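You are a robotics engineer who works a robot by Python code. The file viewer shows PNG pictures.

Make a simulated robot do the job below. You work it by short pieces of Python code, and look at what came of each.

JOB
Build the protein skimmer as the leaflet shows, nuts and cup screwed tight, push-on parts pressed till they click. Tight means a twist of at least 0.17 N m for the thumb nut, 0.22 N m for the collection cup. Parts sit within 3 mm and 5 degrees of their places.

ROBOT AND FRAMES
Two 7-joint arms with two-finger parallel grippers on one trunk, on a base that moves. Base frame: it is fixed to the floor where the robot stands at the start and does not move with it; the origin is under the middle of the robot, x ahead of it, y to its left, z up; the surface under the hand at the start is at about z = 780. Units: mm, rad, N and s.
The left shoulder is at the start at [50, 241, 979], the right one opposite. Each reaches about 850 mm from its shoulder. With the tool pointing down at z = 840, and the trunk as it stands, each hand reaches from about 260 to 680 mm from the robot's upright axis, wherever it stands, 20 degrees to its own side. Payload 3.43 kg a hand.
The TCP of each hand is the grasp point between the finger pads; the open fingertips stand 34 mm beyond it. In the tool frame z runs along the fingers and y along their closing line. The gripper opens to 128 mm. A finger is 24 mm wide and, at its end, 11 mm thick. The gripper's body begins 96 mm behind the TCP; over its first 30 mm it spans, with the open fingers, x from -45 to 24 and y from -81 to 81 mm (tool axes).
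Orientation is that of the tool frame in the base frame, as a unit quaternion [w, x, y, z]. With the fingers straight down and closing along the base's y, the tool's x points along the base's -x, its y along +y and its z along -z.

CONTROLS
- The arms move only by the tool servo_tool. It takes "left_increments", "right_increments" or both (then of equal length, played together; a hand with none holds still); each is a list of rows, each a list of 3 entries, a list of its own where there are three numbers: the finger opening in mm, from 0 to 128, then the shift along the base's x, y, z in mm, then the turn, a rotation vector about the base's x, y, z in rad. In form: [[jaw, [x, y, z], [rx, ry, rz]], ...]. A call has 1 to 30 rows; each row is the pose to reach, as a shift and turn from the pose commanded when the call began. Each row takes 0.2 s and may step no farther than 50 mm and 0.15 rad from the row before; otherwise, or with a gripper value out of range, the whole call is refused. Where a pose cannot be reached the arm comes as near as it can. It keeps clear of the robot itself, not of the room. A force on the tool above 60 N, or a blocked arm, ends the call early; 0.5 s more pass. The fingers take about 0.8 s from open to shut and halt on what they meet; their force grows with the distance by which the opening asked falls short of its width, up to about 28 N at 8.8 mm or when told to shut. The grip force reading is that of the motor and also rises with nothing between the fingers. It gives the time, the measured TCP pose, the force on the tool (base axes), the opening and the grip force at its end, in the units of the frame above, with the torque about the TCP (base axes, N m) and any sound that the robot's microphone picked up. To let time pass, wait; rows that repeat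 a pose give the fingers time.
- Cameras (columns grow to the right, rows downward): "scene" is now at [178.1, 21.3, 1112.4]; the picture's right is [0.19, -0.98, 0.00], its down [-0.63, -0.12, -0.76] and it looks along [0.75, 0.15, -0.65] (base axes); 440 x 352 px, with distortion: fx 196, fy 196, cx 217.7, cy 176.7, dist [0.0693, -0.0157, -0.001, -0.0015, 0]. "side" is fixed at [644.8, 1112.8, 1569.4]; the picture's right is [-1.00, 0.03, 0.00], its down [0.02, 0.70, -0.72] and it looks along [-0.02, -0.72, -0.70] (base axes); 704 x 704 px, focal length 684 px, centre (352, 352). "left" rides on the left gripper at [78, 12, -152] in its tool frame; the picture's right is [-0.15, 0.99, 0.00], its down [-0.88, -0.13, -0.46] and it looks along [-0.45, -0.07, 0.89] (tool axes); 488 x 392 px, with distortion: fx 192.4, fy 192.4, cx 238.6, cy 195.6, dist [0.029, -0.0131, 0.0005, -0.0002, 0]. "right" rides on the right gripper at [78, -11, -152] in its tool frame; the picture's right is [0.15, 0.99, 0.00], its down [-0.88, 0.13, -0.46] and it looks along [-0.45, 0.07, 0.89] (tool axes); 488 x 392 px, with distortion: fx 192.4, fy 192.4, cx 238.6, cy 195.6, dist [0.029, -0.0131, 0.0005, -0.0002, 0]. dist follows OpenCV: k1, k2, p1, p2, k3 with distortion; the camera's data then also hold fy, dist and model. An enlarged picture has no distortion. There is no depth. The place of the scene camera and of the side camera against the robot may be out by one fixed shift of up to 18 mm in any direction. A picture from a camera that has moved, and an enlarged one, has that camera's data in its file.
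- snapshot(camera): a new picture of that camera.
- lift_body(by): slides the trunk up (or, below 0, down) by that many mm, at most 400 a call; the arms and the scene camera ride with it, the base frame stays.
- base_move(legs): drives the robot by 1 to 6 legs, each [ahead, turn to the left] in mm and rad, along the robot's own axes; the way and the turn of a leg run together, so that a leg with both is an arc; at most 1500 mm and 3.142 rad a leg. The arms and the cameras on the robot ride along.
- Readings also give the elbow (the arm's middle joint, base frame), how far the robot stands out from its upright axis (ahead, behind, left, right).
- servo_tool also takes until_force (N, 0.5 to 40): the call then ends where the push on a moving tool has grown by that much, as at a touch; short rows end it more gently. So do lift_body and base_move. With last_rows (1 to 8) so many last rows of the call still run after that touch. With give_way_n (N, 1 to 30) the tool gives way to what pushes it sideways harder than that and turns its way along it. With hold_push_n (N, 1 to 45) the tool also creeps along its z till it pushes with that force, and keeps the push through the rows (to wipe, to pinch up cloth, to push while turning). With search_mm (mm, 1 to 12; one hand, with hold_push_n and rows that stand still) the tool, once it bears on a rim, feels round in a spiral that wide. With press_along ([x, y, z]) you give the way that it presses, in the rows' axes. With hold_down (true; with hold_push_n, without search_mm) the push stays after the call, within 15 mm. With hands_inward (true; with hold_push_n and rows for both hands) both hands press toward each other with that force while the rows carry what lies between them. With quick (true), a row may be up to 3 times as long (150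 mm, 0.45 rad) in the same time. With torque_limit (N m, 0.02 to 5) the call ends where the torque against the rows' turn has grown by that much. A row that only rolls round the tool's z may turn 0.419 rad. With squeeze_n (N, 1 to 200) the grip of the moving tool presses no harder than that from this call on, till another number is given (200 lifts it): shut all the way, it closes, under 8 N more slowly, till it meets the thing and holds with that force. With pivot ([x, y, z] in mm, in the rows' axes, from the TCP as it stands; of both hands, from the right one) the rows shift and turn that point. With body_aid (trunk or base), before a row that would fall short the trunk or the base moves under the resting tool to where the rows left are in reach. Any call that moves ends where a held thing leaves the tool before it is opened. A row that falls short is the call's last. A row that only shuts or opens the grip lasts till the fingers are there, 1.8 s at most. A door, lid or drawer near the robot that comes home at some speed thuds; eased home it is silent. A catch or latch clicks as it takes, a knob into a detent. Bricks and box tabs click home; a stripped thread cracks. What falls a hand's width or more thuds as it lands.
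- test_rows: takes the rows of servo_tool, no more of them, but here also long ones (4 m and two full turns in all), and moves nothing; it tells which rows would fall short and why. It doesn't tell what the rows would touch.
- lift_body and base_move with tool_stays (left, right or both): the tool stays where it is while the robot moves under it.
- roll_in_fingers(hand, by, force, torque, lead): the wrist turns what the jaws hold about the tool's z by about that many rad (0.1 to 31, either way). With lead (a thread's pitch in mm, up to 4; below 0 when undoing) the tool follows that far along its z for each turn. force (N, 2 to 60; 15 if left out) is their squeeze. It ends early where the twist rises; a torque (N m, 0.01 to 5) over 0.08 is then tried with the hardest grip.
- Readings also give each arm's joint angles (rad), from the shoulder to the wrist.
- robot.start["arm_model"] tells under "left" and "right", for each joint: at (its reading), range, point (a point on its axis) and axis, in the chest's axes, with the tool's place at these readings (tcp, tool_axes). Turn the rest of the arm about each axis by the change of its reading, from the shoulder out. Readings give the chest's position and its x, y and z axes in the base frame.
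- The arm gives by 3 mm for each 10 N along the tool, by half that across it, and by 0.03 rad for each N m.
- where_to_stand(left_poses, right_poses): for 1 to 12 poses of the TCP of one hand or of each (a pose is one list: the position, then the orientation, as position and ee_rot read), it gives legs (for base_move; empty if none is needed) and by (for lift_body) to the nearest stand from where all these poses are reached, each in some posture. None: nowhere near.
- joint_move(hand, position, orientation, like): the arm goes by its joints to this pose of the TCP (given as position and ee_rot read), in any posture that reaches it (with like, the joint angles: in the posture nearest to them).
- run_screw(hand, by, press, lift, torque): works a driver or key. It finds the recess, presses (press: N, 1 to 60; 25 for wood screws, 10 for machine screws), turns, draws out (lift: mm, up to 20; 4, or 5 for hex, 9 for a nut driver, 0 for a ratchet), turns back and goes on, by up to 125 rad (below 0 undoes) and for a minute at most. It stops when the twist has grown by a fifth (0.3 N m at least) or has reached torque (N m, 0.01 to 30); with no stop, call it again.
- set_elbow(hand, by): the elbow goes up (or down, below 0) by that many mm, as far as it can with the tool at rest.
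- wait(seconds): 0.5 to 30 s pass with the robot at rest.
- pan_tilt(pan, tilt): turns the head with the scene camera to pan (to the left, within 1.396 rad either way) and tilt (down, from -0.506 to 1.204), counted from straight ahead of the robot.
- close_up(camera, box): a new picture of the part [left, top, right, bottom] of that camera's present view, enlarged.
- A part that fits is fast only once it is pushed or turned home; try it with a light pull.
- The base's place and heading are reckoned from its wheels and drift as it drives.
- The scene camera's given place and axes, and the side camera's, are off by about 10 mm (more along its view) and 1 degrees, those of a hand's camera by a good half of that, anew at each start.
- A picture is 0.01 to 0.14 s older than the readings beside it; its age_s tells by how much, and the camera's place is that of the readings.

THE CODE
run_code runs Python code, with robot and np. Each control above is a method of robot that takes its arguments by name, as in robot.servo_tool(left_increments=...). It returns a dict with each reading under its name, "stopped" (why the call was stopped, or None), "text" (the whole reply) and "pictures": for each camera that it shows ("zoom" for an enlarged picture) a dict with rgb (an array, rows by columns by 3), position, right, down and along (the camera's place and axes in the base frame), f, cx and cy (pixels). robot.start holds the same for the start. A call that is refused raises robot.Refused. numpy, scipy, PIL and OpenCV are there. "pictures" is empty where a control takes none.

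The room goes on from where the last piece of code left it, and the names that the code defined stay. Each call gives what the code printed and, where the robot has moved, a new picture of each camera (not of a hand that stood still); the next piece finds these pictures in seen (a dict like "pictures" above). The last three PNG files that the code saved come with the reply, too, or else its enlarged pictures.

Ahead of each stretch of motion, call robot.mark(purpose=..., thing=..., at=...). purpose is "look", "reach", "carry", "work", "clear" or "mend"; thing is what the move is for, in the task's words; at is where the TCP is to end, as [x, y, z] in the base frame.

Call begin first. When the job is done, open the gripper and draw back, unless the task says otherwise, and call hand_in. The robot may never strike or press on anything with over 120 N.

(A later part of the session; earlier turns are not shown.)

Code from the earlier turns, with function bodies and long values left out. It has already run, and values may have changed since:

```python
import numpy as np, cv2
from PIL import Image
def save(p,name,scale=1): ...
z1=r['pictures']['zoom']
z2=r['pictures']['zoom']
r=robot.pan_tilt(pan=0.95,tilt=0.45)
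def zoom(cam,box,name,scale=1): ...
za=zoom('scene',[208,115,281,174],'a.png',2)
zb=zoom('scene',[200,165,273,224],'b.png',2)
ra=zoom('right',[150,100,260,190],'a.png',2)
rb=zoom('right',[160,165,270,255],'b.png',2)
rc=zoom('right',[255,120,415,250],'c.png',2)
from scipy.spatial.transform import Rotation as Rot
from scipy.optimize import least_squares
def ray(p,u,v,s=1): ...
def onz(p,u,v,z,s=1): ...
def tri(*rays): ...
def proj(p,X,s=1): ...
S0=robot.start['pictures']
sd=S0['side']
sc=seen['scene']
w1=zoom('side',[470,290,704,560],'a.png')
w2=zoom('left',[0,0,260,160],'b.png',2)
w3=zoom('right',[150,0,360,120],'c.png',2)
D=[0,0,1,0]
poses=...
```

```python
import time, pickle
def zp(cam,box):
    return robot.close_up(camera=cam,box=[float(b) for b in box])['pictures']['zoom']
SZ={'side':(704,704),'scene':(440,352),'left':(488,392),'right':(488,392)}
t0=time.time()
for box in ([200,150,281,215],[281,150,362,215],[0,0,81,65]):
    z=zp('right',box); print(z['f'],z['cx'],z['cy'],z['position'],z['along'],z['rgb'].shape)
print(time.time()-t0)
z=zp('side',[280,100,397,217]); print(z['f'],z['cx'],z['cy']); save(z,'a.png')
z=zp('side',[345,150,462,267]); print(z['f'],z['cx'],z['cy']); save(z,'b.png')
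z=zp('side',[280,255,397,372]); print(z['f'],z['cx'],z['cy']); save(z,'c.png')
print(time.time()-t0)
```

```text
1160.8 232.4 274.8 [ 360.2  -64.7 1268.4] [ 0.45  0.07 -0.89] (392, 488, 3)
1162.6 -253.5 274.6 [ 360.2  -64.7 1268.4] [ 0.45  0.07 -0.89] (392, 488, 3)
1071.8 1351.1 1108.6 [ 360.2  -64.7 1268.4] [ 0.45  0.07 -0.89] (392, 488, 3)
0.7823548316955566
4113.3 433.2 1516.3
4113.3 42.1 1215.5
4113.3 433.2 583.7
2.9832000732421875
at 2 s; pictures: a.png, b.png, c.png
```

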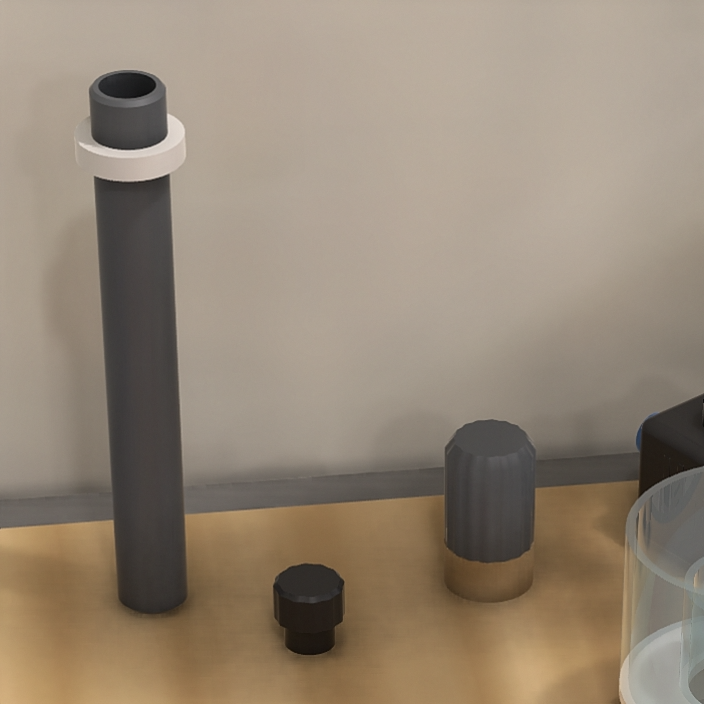

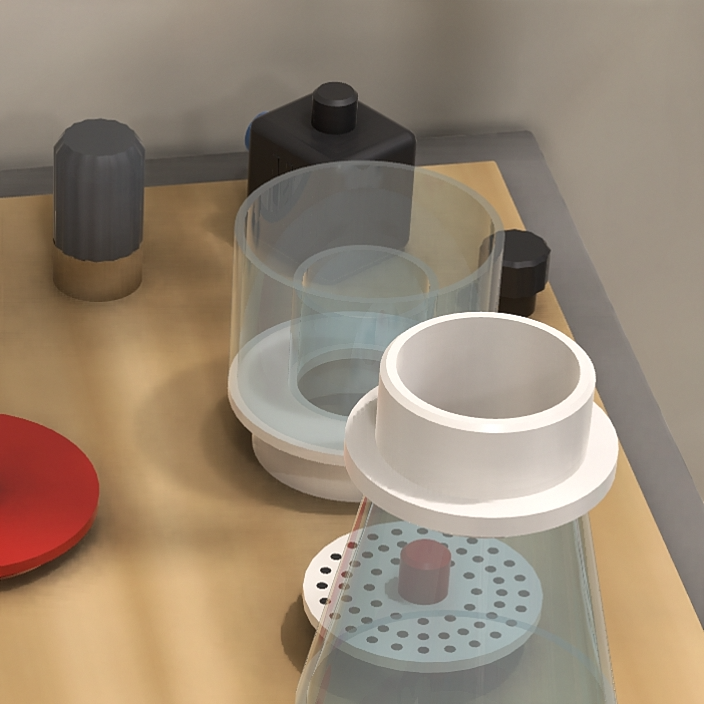

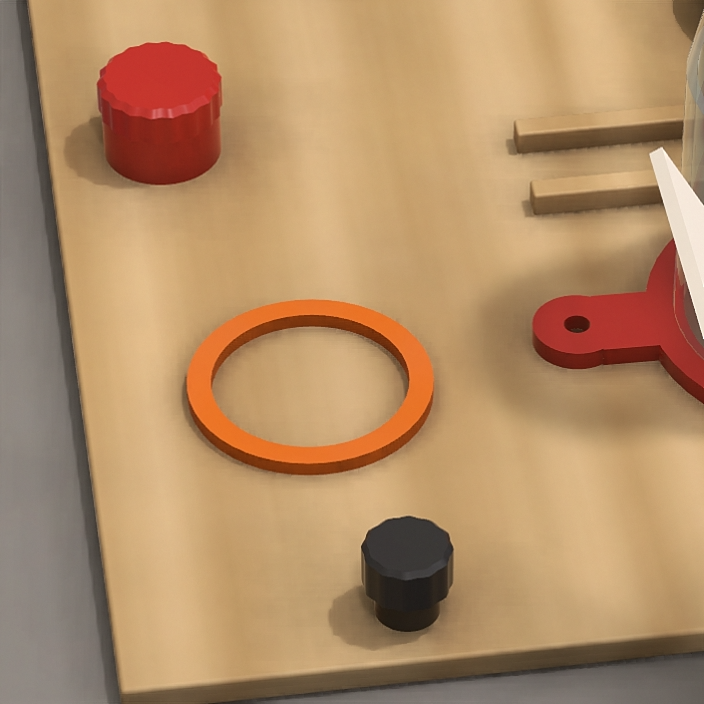

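```python
def hires(cam,box=None,k=6):
    W,H=SZ[cam]
    if box is None: box=[0,0,W,H]
    l,t,r_,b=[float(x) for x in box]; l=max(l,0);t=max(t,0);r_=min(r_,W);b=min(b,H)
    w,h=W/k,H/k
    def starts(a,b,w,M):
        if b-a<=w: return [min(max((a+b-w)/2,0),M-w)]
        n=int(np.ceil((b-a-w)/(w*0.93)))+1
        return np.linspace(a,b-w,n)
    tiles=[zp(cam,[x,y,x+w,y+h]) for y in starts(t,b,h,H) for x in starts(l,r_,w,W)]
    F=float(np.median([z['f'] for z in tiles]))
    x0=min(-z['cx']/z['f'] for z in tiles); x1=max((W-z['cx'])/z['f'] for z in tiles)
    y0=min(-z['cy']/z['f'] for z in tiles); y1=max((H-z['cy'])/z['f'] for z in tiles)
    cx,cy=-x0*F,-y0*F; OW,OH=int(round((x1-x0)*F)),int(round((y1-y0)*F))
    out=np.zeros((OH,OW,3),np.uint8)
    for z in tiles:
        s=F/z['f']
        M=np.array([[s,0,cx-0.5-s*(z['cx']-0.5)],[0,s,cy-0.5-s*(z['cy']-0.5)]])
        im=cv2.warpAffine(z['rgb'],M,(OW,OH),flags=cv2.INTER_CUBIC,borderMode=cv2.BORDER_REPLICATE)
        m=cv2.warpAffine(np.ones((H,W),np.uint8),M,(OW,OH),flags=cv2.INTER_NEAREST)
        out[m>0]=im[m>0]
    p={a:tiles[0][a] for a in ('position','right','down','along')}
    p.update(rgb=out,f=F,cx=cx-0.5,cy=cy-0.5,cam=cam)
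    return p
V={}
t0=time.time()
V['r0']=hires('right',[20,90,480,290])
V['l0']=hires('left',[0,130,450,300])
V['s0']=hires('side',[170,0,600,550])
V['h0']=hires('scene',[215,100,440,352])
print(time.time()-t0,[v['rgb'].shape for v in V.values()])
ST0={k:v for k,v in r.items() if k!='pictures'} if 'right_position' in r else None
pickle.dump(V,open('V.pkl','wb'))
save(V['r0'],'a.png',0.5);save(V['l0'],'b.png',0.5);save(V['h0'],'c.png',0.7)
```

```text
37.76926398277283 [(1203, 2748, 3), (1022, 2684, 3), (3298, 2579, 3), (1501, 1323, 3)]
at 2 s; pictures: a.png, b.png, c.png
```

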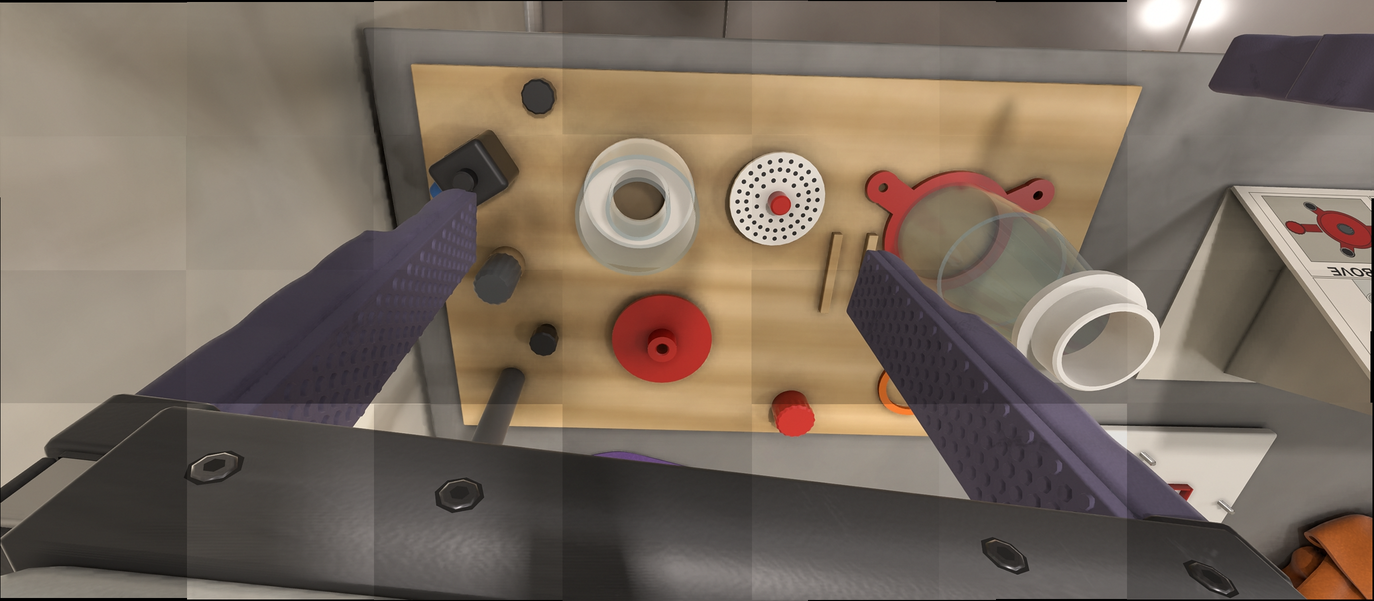

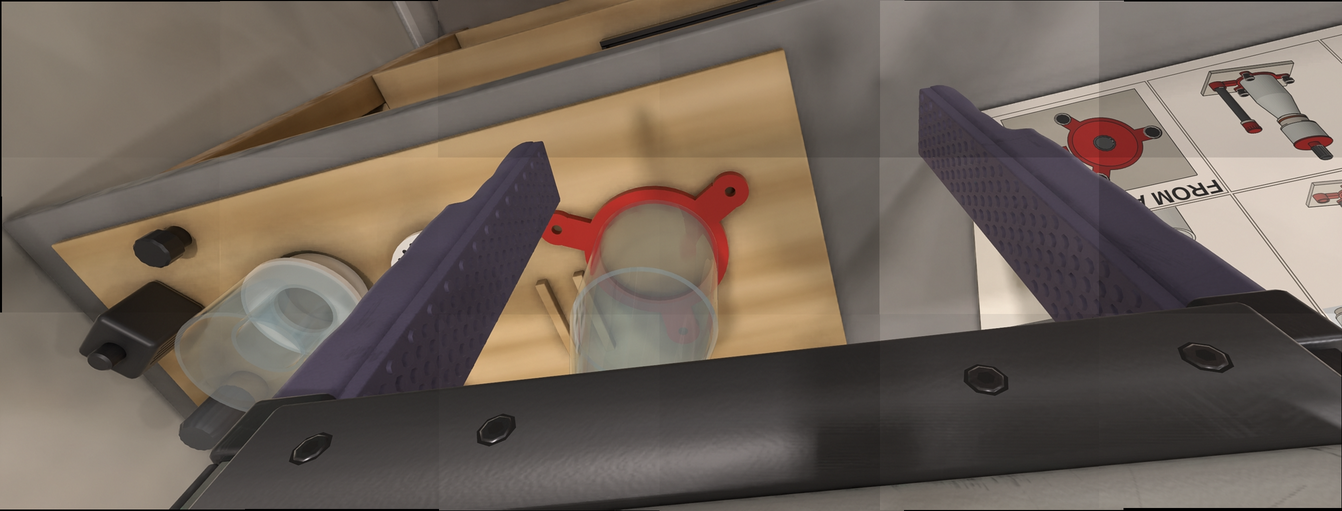

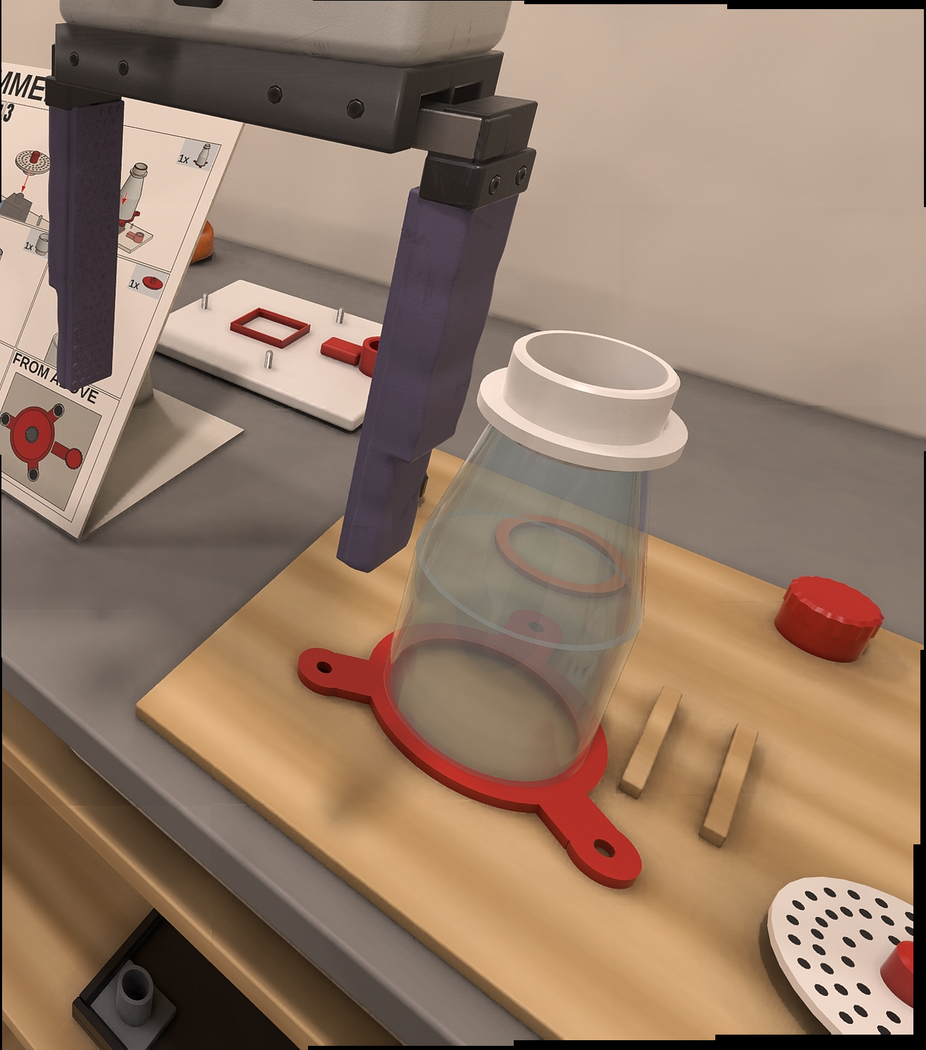

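```python
robot.mark(purpose='look',thing='parts on the board',at=[435.5,-54.2,1116.6])
R=robot.pan_tilt(pan=-0.1,tilt=0.7)
V['h1']=hires('scene',[0,60,380,260])
save(V['h1'],'a.png',0.7)
print({a:b for a,b in V['h1'].items() if a!='rgb'},R['head pan, tilt'])
```

```text
{'position': array([ 179.7,  -10.9, 1112.5]), 'right': array([-0.1, -1. ,  0. ]), 'down': array([-0.64,  0.06, -0.76]), 'along': array([ 0.76, -0.07, -0.64]), 'f': 1188.6, 'cx': 1259.9697505369238, 'cy': 695.153488372093, 'cam': 'scene'} [-0.098, 0.7]
at 3 s; pictures: scene, side, a.png
```

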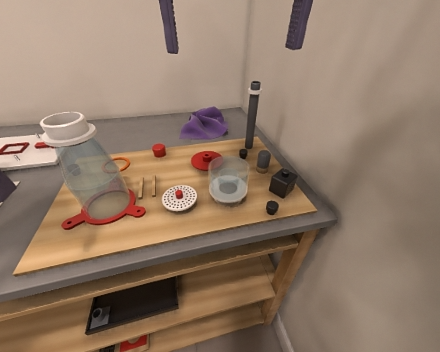

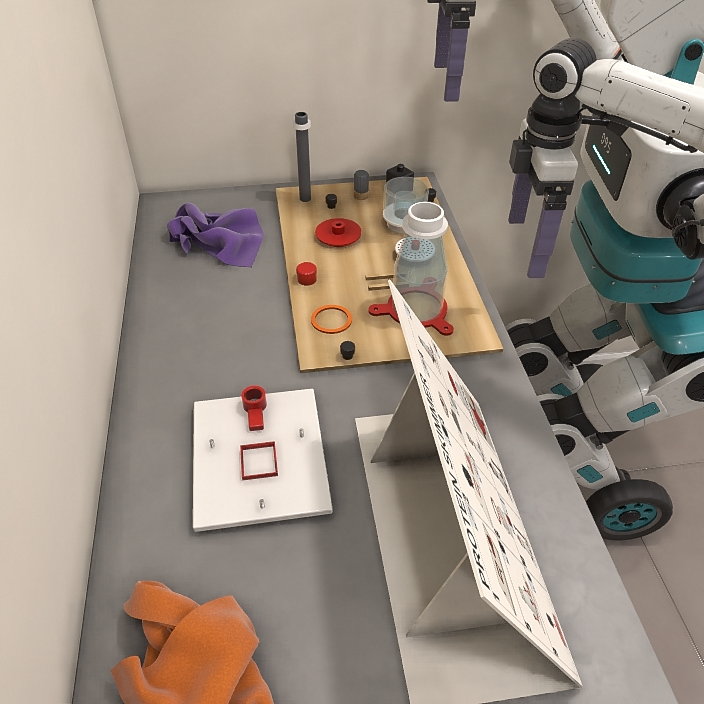

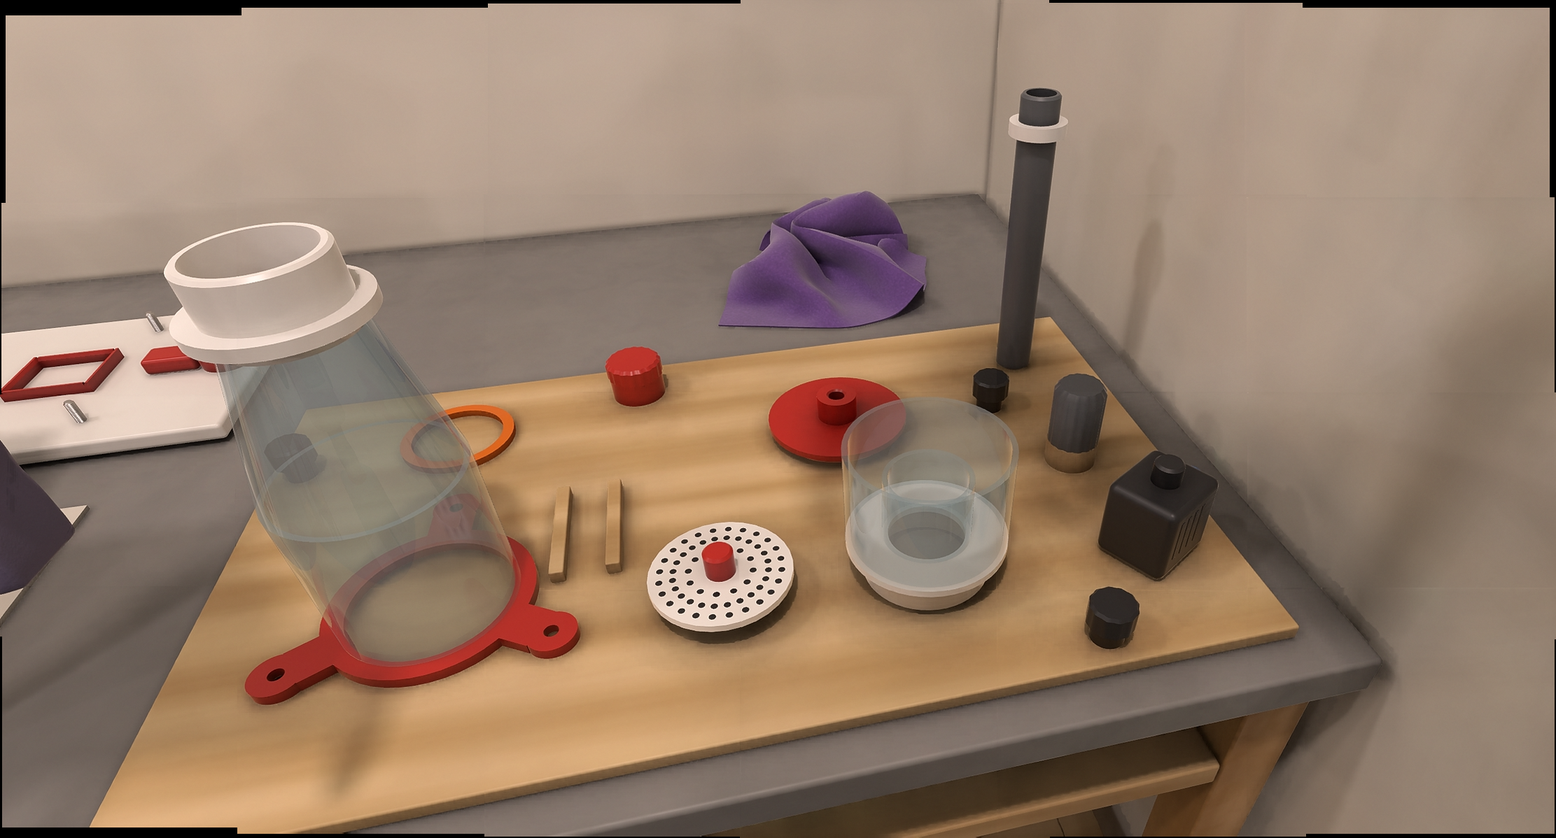

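```python
V['z1']=dict(z1,cam='side',cx=z1['cx']-.5,cy=z1['cy']-.5); V['z2']=dict(z2,cam='side',cx=z2['cx']-.5,cy=z2['cy']-.5)
OBS={
'r0':(.5,dict(FR=(412,64),FL=(1142,87),BR=(463,425),nutA=(538,96),nutB=(543,343),lid=(662,348),bub=(780,204),knob=(795,420),H1=(1038,195),H2=(884,187),s2=(1153,462),s3=(1231,510),pump=(462,181),sil=(492,286))),
'l0':(.5,dict(FR=(52,244),FL=(784,50),nutA=(152,250),pump=(100,360),H1=(730,191),H2=(556,230),H3=(682,330))),
'h0':(.7,dict(FL=(136,705),H1=(324,667),H2=(604,848),H3=(535,626),knob=(837,600),s1=(340,310),s2=(270,352),s3=(206,294))),
'h1':(.7,dict(FR=(1298,625),BR=(1051,317),BL=(307,409),H1=(276,675),H2=(551,631),H3=(457,505),nutA=(1114,602),nutB=(991,375),pump=(1170,462),sil=(1081,382),lid=(836,395),bub=(717,551),knob=(633,360),pipe=(1041,93),s1=(148,315),s2=(69,402))),
'z1':(1,dict(FR=(443,211),BR=(76,238),FL=(626,630),BL=(134,680),H1=(488,577),H3=(318,531),H2=(448,464),nutA=(452,245),nutB=(209,260),lid=(227,326),sil=(282,200),knob=(149,432),bub=(414,368),pump=(378,185),pipe=(136,59))),
'z2':(1,dict(s1=(162,273),s2=(514,231),s3=(358,508)))}
def Rof(p): 
    M=np.stack([p['right'],p['down'],p['along']],1); U,_,Vt=np.linalg.svd(M); return U@Vt
def corr(p,e):
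    Rm=Rof(p); q=dict(p); R2=Rm@Rot.from_rotvec(e[3:]).as_matrix()
    q['position']=np.array(p['position'])+Rm@e[:3]; q['right'],q['down'],q['along']=R2.T; return q
names=sorted({n for s,o in OBS.values() for n in o})
cams=['right','left','scene','side']
X0={n:tri(*[ray(V[v],*o[n],s) for v,(s,o) in OBS.items() if n in o])[0] for n in names}
sig={'right':[3.5,3.5,5,.006,.006,.006],'left':[3.5,3.5,5,.006,.006,.006],'scene':[10,10,13,.012,.012,.012],'side':[10,10,13,.012,.012,.012]}
def unpack(x):
    E={c:x[6*i:6*i+6]*sig[c] for i,c in enumerate(cams)}
    P={n:x[24+3*i:27+3*i] for i,n in enumerate(names)}
    return E,P
def res(x):
    E,P=unpack(x); out=[x[:24]]
    for v,(s,o) in OBS.items():
        p=corr(V[v],E[V[v]['cam']])
        out.append(((proj(p,np.array([P[n] for n in o]),s)-np.array(list(o.values())))/0.8).ravel())
    for g in (['FR','FL','BR','BL'],['H1','H2','H3'],['s1','s2','s3'],['nutA','nutB']):
        zz=np.array([P[n][2] for n in g]); out.append((zz-zz.mean())/0.1)
    out.append([(P['FR'][2]-780)/3])
    return np.concatenate(out)
sol=least_squares(res,np.concatenate([np.zeros(24)]+[X0[n] for n in names]),loss='soft_l1',f_scale=2)
E0,P0=unpack(sol.x)
print(np.sqrt(np.mean(sol.fun**2)),np.abs(sol.fun).max())
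for c in cams: print(c,E0[c][:3],np.degrees(E0[c][3:]))
for n in names: print(n,P0[n])
for a,b in [('H1','H2'),('H2','H3'),('H1','H3'),('s1','s2'),('s2','s3'),('s1','s3'),('FR','FL'),('FR','BR')]:
    d=P0[a]-P0[b];print(a,b,np.linalg.norm(d),np.degrees(np.arctan2(d[1],d[0])))
```

```text
0.9158711429322566 3.8871522630594946
right [-13.61   5.78  15.15] [-0.06 -0.1  -0.42]
left [-13.25   3.24   7.45] [-0.07 -0.24 -0.55]
scene [ 1.83  4.41 -4.4 ] [0.06 0.11 0.71]
side [ 9.48 -3.31  7.46] [-0.1  -0.04 -0.29]
BL [697.19 341.   779.57]
BR [ 765.79 -212.71  779.56]
FL [362.83 300.06 779.53]
FR [ 431.25 -253.07  779.57]
H1 [452.49 254.23 786.96]
H2 [465.83 127.33 786.94]
H3 [569.17 202.08 786.97]
bub [486.1   41.17 813.17]
knob [691.15 109.39 807.2 ]
lid [631.33 -28.96 806.96]
nutA [ 435.98 -152.67  804.2 ]
nutB [ 645.52 -135.25  804.19]
pipe [ 700.81 -165.3   968.97]
pump [ 498.09 -197.42  839.11]
s1 [816.24 497.23 801.61]
s2 [690.06 480.27 801.65]
s3 [738.81 598.02 801.6 ]
sil [ 581.27 -174.46  837.15]
H1 H2 127.60040616715904 96.00137766630688
H2 H3 127.54001308889731 -144.11839406528762
H1 H3 127.80109549089417 155.9180567453827
s1 s2 127.31162260013546 7.653912982577136
s2 s3 127.43903416668705 -112.490752446736
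s1 s3 127.09674725706749 -52.46819810976106
FR FL 557.347794416008 -82.9487482181381
FR BR 336.96813436301846 -173.1196638701452
at 3 s; pictures: none, as the robot has not moved
```

```python
def q2R(q): return Rot.from_quat([q[1],q[2],q[3],q[0]]).as_matrix()
def R2q(M):
    q=Rot.from_matrix(M).as_quat(); return [float(q[3]),float(q[0]),float(q[1]),float(q[2])]
def crop(p,box,s=2,name=None,lines=(),pts=(),grid=50,cam=None):
    l,t,r_,b=[int(round(x)) for x in box]
    M=np.array([[s,0,(0.5-l)*s-0.5],[0,s,(0.5-t)*s-0.5]],float)
    im=cv2.warpAffine(p['rgb'],M,(int((r_-l)*s),int((b-t)*s)),flags=cv2.INTER_CUBIC if s>=1 else cv2.INTER_LINEAR)
    c=cam or p
    T=lambda uv:(np.asarray(uv)-[l,t]+0.5)*s-0.5
    for L in lines:
        cv2.polylines(im,[np.int32(np.round(T(proj(c,L))*16))],False,(0,255,0),1,cv2.LINE_AA,4)
    for X in pts:
        u=T(proj(c,X)[0] if len(X)==3 else X); cv2.circle(im,tuple(np.int32(np.round(u*16))),20,(0,255,255),-1,cv2.LINE_AA,4)
    if grid:
        for x in range(-(-l//grid)*grid,r_,grid):
            u=int(round(T([x,0])[0])); cv2.line(im,(u,0),(u,6),(0,90,255),1); cv2.putText(im,str(x),(u-14,17),0,0.35,(0,90,255),1)
        for y in range(-(-t//grid)*grid,b,grid):
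            u=int(round(T([0,y])[1])); cv2.line(im,(0,u),(6,u),(0,90,255),1); cv2.putText(im,str(y),(8,u+4),0,0.35,(0,90,255),1)
    if name: Image.fromarray(im).save(name)
    return im
def fingers(pos,Rm,gap):
    out=[]
    for sg in (-1,1):
        y=sg*gap/2
        out.append(np.array([[12,y,-80],[12,y,34],[-12,y,34],[-12,y,-80]])@Rm.T+pos)
        out.append(np.array([[12,y,34],[12,y+sg*11,34],[-12,y+sg*11,34],[-12,y,34]])@Rm.T+pos)
    return out
def bright(p,g=0.55): 
    q=dict(p); q['rgb']=(255*(p['rgb']/255.)**g).astype(np.uint8); return q
FR_=fingers(np.array(R['right_position']),q2R(R['right_ee_rot']),128)
FL_=fingers(np.array(R['left_position']),q2R(R['left_ee_rot']),128)
crop(bright(V['r0']),[600,300,2150,950],1,'a.png',FR_)
a=crop(bright(V['s0']),[1500,0,1900,700],1,None,FR_,cam=corr(V['s0'],E0['side']));b=crop(bright(V['s0']),[1950,1000,2500,1700],1,None,FL_,cam=corr(V['s0'],E0['side']))
Image.fromarray(np.hstack([a,b])).save('b.png')
crop(bright(V['h0']),[0,50,800,850],1,'c.png',FL_,cam=corr(V['h0'],E0['scene']))
print(R['right_position'],R['right_ee_rot'],R['right_joint angles'],R['chest position'],R['chest axes'])
```

```text
[435.5, -54.2, 1116.6] [-0.001, 0.0, 1.0, -0.001] [2.524, 0.052, -2.0, 0.871, 2.515, -1.948, 0.791] [0.3, 0.6, 978.9] [[1.0, 0.0, 0.0], [0.0, 1.0, 0.0], [0.0, 0.0, 1.0]]
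at 3 s; pictures: a.png, b.png, c.png
```

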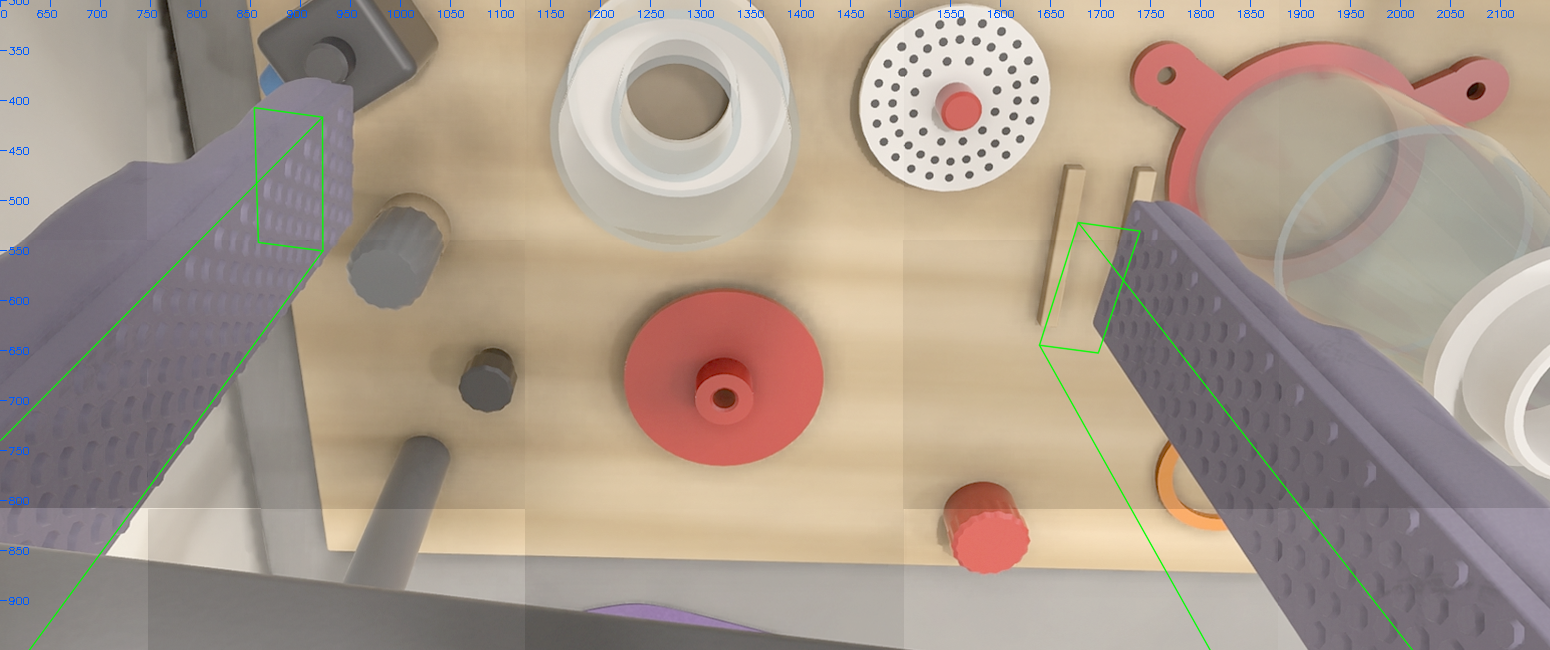

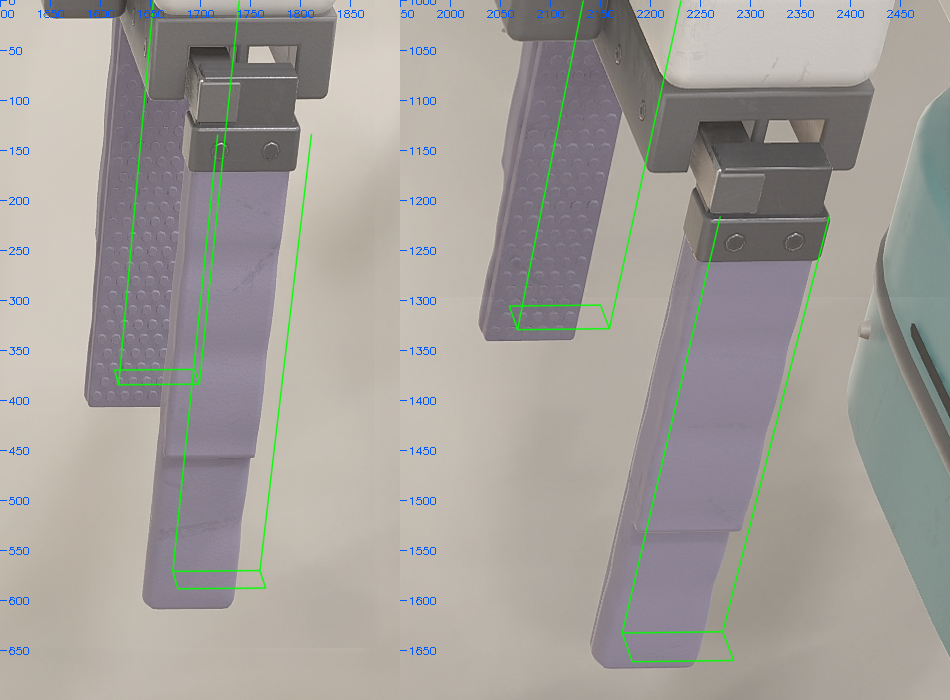

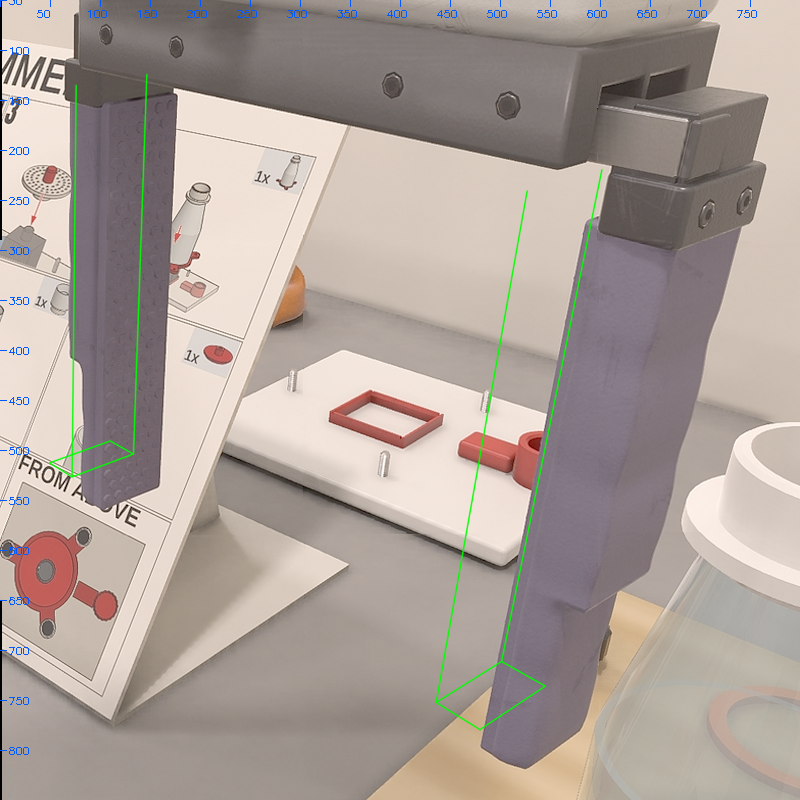

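```python
b0=bright(V['r0']);b1=bright(V['l0'])
Image.fromarray(np.hstack([crop(b0,[800,350,1000,600],3,grid=20),crop(b0,[1660,470,1860,720],3,grid=20)])).save('a.png')
Image.fromarray(np.hstack([crop(b1,[960,250,1160,500],3,grid=20),crop(b1,[1800,140,2000,390],3,grid=20)])).save('b.png')
V['h1b']=hires('scene',[150,0,320,58])
crop(bright(V['h1b']),[0,0,V['h1b']['rgb'].shape[1],350],1.3,'c.png')
```

```text
at 3 s; pictures: a.png, b.png, c.png
```

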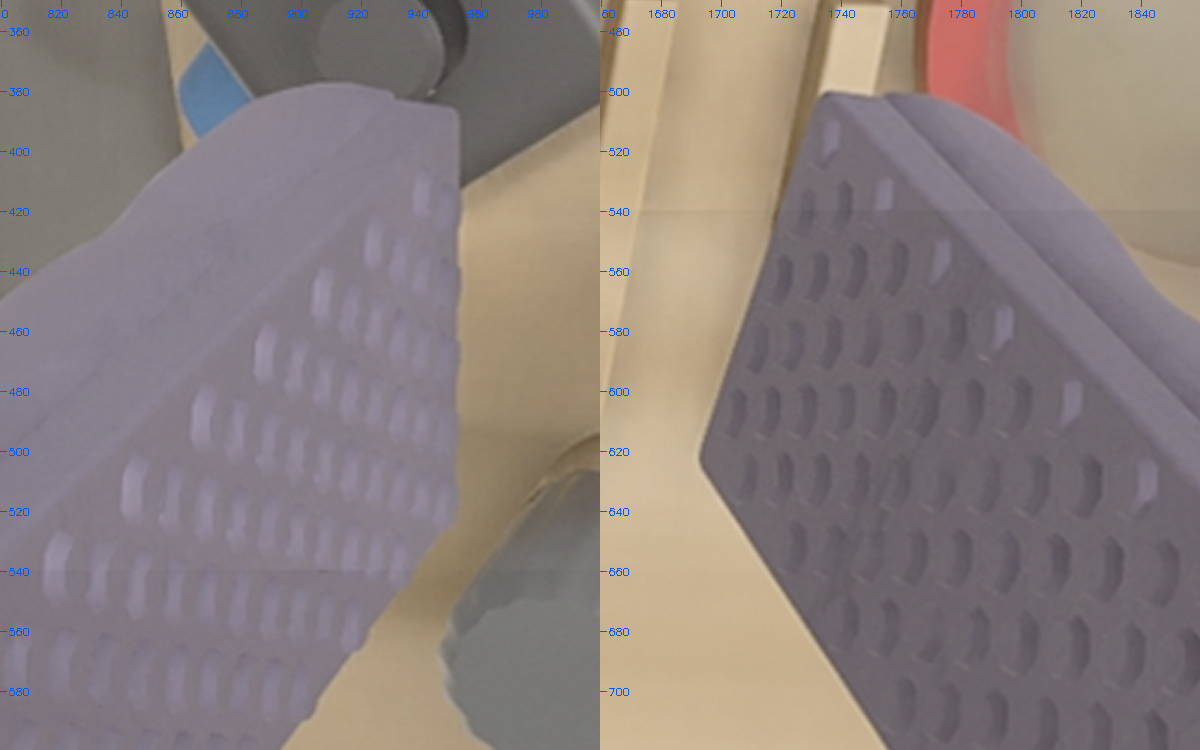

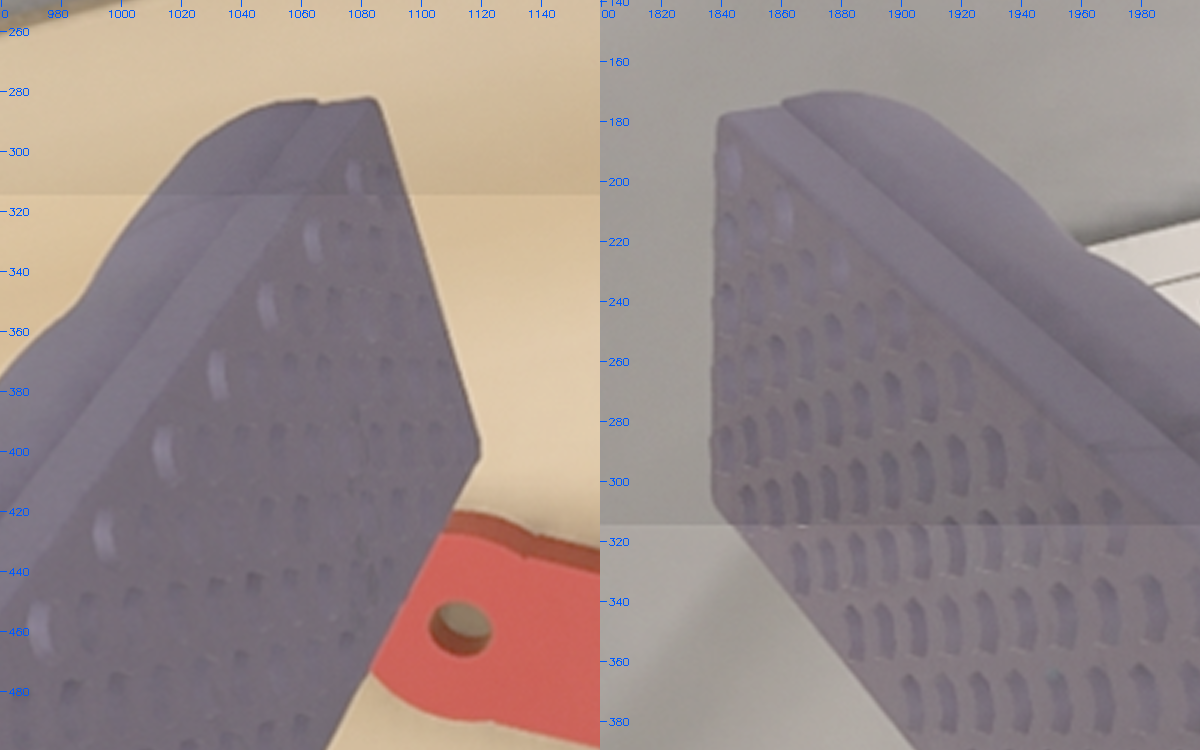

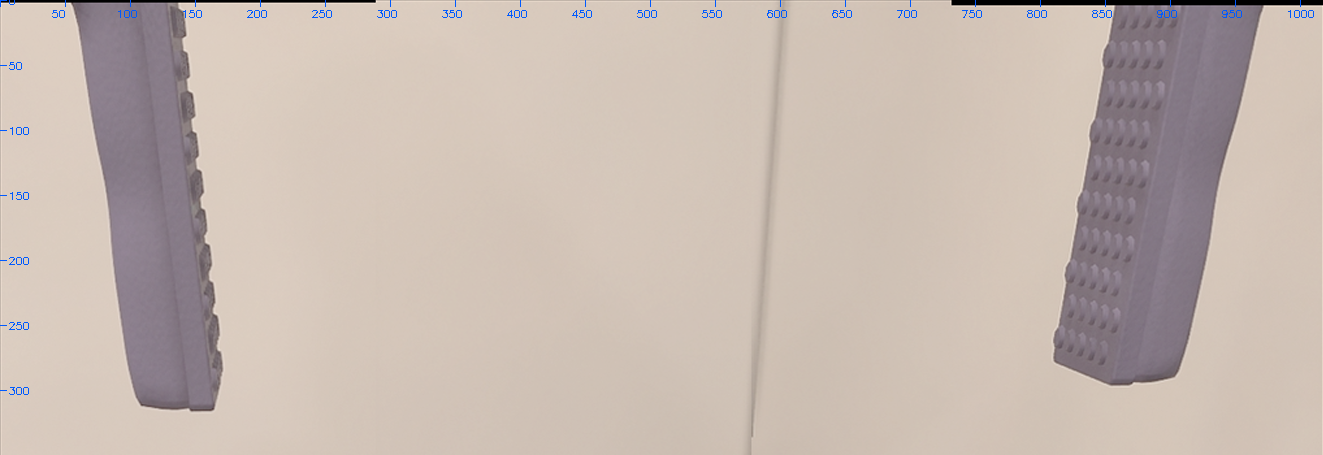

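```python
TP={'right':(np.array(R['right_position'])+[1.2,0.4,0],q2R([0,0,1,0])),'left':(np.array(R['left_position'])+[0.7,0,-1],q2R([0,0,1,0]))}
# finger obs: (view,hand,sx,sy,(u,v)) ; screws: (view,hand,idx,sy,(u,v))
FO=[('r0','right',1,-1,(952.5,385)),('r0','right',-1,-1,(951,523)),('r0','right',1,1,(1733,499.5)),('r0','right',-1,1,(1692,624)),
    ('l0','left',1,-1,(1085,281)),('l0','left',-1,-1,(1120.5,401)),('l0','left',1,1,(1839,177.5)),('l0','left',-1,1,(1837,308)),
    ('h1b','right',1,-1,(857,296)),('h1b','right',-1,-1,(810,278)),('h1b','right',1,1,(165,316)),
    ('s0','left',1,-1,(2124,1340)),('s0','left',-1,-1,(2035,1340)),('s0','right',-1,-1,(1588,406)),
    ('h0','left',-1,1,(159,538)),('h0','left',1,1,(101,561)),('h0','left',1,-1,(480,797))]
h=lambda u,v:(2*u+.5,2*v+.5)
SO=[('r0','right',0,-1,h(214,467)),('r0','right',1,-1,h(459,495)),('r0','right',1,1,h(1005,555)),('r0','right',0,1,h(1211,578)),
    ('l0','left',0,-1,h(311,448)),('l0','left',1,-1,h(496,430)),('l0','left',1,1,h(986,379)),('l0','left',0,1,h(1206,357)),
    ('h0','left',0,1,(106,84)),('h0','left',1,1,(177,96)),('h0','left',1,-1,(392,135)),('h0','left',0,-1,(508,155))]
N0=len(sol.x)
def res2(x):
    E,P=unpack(x[:N0]); d,w,xs,zs,y0,y1=x[N0:N0+6]; dl=x[N0+6:N0+9]
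    out=[res(x[:N0]),[(d-0.8)/0.5,(w-12)/0.3],dl/1.0]
    off={'right':0,'left':dl}
    for v,hd,sx,sy,uv in FO:
        X=TP[hd][0]+off[hd]+TP[hd][1]@[sx*w,sy*(64+d),34]; out.append((proj(corr(V[v],E[V[v]['cam']]),X)[0]-uv)/1.2)
    for v,hd,i,sy,uv in SO:
        X=TP[hd][0]+off[hd]+TP[hd][1]@[xs,sy*[y0,y1][i],zs]; out.append((proj(corr(V[v],E[V[v]['cam']]),X)[0]-uv)/4)
    return np.concatenate(out)
sol2=least_squares(res2,np.r_[sol.x,0.8,12,20,-105,55,35,0,0,0],loss='soft_l1',f_scale=2)
E0,P0=unpack(sol2.x[:N0]); print(sol2.x[N0:]); print(sol2.fun[-58:].reshape(-1,2).T)
for c in cams: print(c,E0[c][:3],np.degrees(E0[c][3:]))
for n in names: print(n,P0[n])
C={v:corr(V[v],E0[V[v]['cam']]) for v in V}
print('cam in tool',TP['right'][1].T@(C['r0']['position']-TP['right'][0]))
```

```text
[  -0.02   11.71   24.11 -103.46   52.35   28.72   -1.16   -8.49    0.78]
[[ 0.72  0.07  1.23 -0.71  0.18 -0.43  0.85 -0.36 -0.88  0.63 -6.6   0.74 -0.16  0.07  3.37  2.35 -1.14 -0.3  -0.11 -0.13 -0.07 -0.3   0.2   0.21 -0.31  0.73
   0.23 -0.25 -0.92]
 [-1.1  -2.18  1.98  2.33 -3.19 -3.4   1.46  1.1   0.74  0.04 -2.01 -0.02  0.92  0.66 -1.87 -1.92  0.8  -1.7  -1.22  0.99  1.65 -1.13 -1.    1.15  1.72  0.16
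   0.3   0.23  0.38]]
right [-6.13  3.86  7.63] [-0.28 -0.13 -0.56]
left [-14.62   2.83  -1.44] [-0.2  -0.11 -0.61]
scene [-1.7  -0.8  -9.83] [ 0.22 -0.08  0.37]
side [ 24.93 -10.64  16.23] [ 0.02 -0.36 -0.27]
BL [686.29 340.83 793.68]
BR [ 757.18 -203.64  793.71]
FL [357.52 299.5  793.61]
FR [ 426.84 -243.96  793.71]
H1 [446.03 254.3  800.02]
H2 [459.75 129.17 800.02]
H3 [561.2  203.36 800.06]
bub [479.85  45.22 826.93]
knob [681.13 112.57 821.25]
lid [622.8  -22.94 821.39]
nutA [ 431.   -144.97  818.83]
nutB [ 637.18 -127.25  818.83]
pipe [ 690.9  -155.69  981.22]
pump [ 491.85 -188.54  853.13]
s1 [802.77 495.21 815.21]
s2 [678.76 478.15 815.22]
s3 [726.27 594.33 815.21]
sil [ 574.15 -165.79  851.53]
cam in tool [  68.78  -15.97 -146.77]
at 3 s; pictures: none, as the robot has not moved
```

```python
def res3(x,sdl=10,sf=0.0001,sr=0.01):
    E,P=unpack(x[:N0]); d,w,xs,zs,y0,y1=x[N0:N0+6]; dl=x[N0+6:N0+9]; df=x[N0+9:N0+13]; rl=x[N0+13:N0+16]; rr=x[N0+16:N0+19]
    def cc(v):
        c=V[v]['cam']; p=corr(V[v],E[c]); p['f']=p['f']*(1+df[cams.index(c)]*sf)
        if c=='left': p['position']=p['position']+dl
        return p
    CC={v:cc(v) for v in V}
    out=[x[:24],[(d-0.8)/0.5,(w-12)/0.3],dl/sdl,df,rl,rr]
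    for g in (['FR','FL','BR','BL'],['H1','H2','H3'],['s1','s2','s3'],['nutA','nutB']):
        zz=np.array([P[n][2] for n in g]); out.append((zz-zz.mean())/0.1)
    for v,(s,o) in OBS.items():
        out.append(((proj(CC[v],np.array([P[n] for n in o]),s)-np.array(list(o.values())))/0.8).ravel())
    off={'right':0,'left':dl}; RR={'right':Rot.from_rotvec(rr*sr).as_matrix()@TP['right'][1],'left':Rot.from_rotvec(rl*sr).as_matrix()@TP['left'][1]}
    for v,hd,sx,sy,uv in FO:
        X=TP[hd][0]+off[hd]+RR[hd]@[sx*w,sy*(64+d),34]; out.append((proj(CC[v],X)[0]-uv)/1.2)
    for v,hd,i,sy,uv in SO:
        X=TP[hd][0]+off[hd]+RR[hd]@[xs,sy*[y0,y1][i],zs]; out.append((proj(CC[v],X)[0]-uv)/4)
    return np.concatenate(out)
for kw in (dict(sdl=10,sf=1e-4),dict(sdl=1,sf=0.02),dict(sdl=10,sf=0.02)):
    s3_=least_squares(res3,np.r_[sol2.x,np.zeros(10)],loss='soft_l1',f_scale=2,kwargs=kw)
    E1,P1=unpack(s3_.x[:N0]); print(kw,s3_.cost,s3_.x[N0:]); print(s3_.fun[-58:].reshape(-1,2).T.round(1))
    for c in cams: print(c,E1[c][:3],np.degrees(E1[c][3:]))
    print(P1['FR'],P1['s1'],np.linalg.norm(P1['H1']-P1['H2']),np.linalg.norm(P1['FR']-P1['FL']))
```

```text
{'sdl': 10, 'sf': 0.0001} 76.49930141746248 [  -0.55   11.63   23.42 -102.17   52.15   28.61   -4.1    -9.37    2.73   -0.      0.05    0.03    0.     -0.27   -0.1     2.03    0.04   -0.09    1.81]
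[[-0.2 -0.2  0.7 -0.7  0.   0.1 -0.1 -0.2 -0.7  0.3 -0.6  0.4 -0.2 -0.   0.9 -0.   0.5  0.2  0.2 -0.1 -0.1 -0.2  0.1  0.3  0.1 -0.2 -0.4 -0.  -0.2]
 [ 0.4 -0.5 -0.5  0.3  0.  -0.2 -0.1 -0.1  0.  -0.6 -0.  -0.3  0.9  0.4 -0.9 -0.4  0.7 -0.1 -0.3  0.2  0.2  0.3 -0.2  0.2  0.   0.3  0.3  0.   0.1]]
right [-7.41  3.89  9.25] [-0.28  0.36 -1.13]
left [-6.71  2.7   1.  ] [-0.05  0.15 -1.3 ]
scene [  0.2   -1.09 -10.  ] [ 0.18 -0.6   0.17]
side [ 35.83 -13.15  19.92] [-0.07 -0.68 -0.79]
[ 428.83 -241.59  795.6 ] [794.85 497.96 817.71] 125.02974014189842 544.8799141789857
{'sdl': 1, 'sf': 0.02} 95.37725058432054 [  -0.35   11.67   23.31 -102.73   52.79   28.96   -3.35   -8.69    1.98    0.16    0.3     0.08    0.08   -0.49   -0.07    1.81   -0.01   -0.2     1.74]
[[ 0.2  0.1  0.6 -0.6 -0.1 -0.   0.  -0.1 -0.1  0.7 -1.3  0.2 -0.6  0.5  1.   0.  -0.1 -0.1 -0.  -0.1 -0.1 -0.1  0.2  0.2 -0.2 -0.5 -0.7 -0.  -0. ]
 [ 0.6 -0.4 -0.6  0.2 -0.  -0.2 -0.1 -0.1  0.1 -0.8  0.2 -0.1  1.  -0.2 -0.5 -0.1  0.  -0.  -0.3  0.1  0.1  0.2 -0.2  0.2  0.   0.2  0.3 -0.1 -0.2]]
right [-7.39  3.84  7.89] [-0.32  0.32 -1.09]
left [-6.26  2.71 -0.77] [-0.06 -0.01 -1.26]
scene [ -0.04  -0.91 -10.49] [ 0.2  -0.54  0.19]
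side [ 33.83 -11.24  17.12] [-0.01 -0.63 -0.73]
[ 429.09 -242.02  795.01] [796.46 498.24 816.89] 125.25871519580458 545.5528784986442
{'sdl': 10, 'sf': 0.02} 74.75632591851472 [  -0.49   11.64   23.37 -102.36   52.62   28.87   -4.15   -9.39    2.62    0.13    0.29    0.08    0.21   -0.41   -0.03    1.94    0.01    0.03    1.79]
[[ 0.1  0.   0.5 -0.8 -0.2 -0.1  0.1 -0.  -0.5  0.4 -0.6  0.5 -0.2 -0.   0.8 -0.2  0.3 -0.   0.1 -0.  -0.1 -0.   0.3  0.2 -0.2 -0.6 -0.7  0.1  0.2]
 [ 0.5 -0.5 -0.4  0.2  0.1 -0.1 -0.1 -0.1 -0.  -0.7  0.2 -0.2  0.9  0.2 -0.8 -0.3  0.5 -0.  -0.3  0.2  0.2  0.2 -0.3  0.2 -0.   0.1  0.1 -0.2 -0.1]]
right [-7.5   3.98  8.46] [-0.25  0.37 -1.12]
left [-6.48  2.62 -0.21] [-0.07  0.07 -1.3 ]
scene [  0.14  -1.1  -10.59] [ 0.16 -0.58  0.17]
side [ 35.47 -12.57  15.65] [-0.04 -0.65 -0.8 ]
[ 428.77 -241.56  795.44] [794.93 497.78 817.28] 125.01023366266152 544.6530945853209
at 3 s; pictures: none, as the robot has not moved
```

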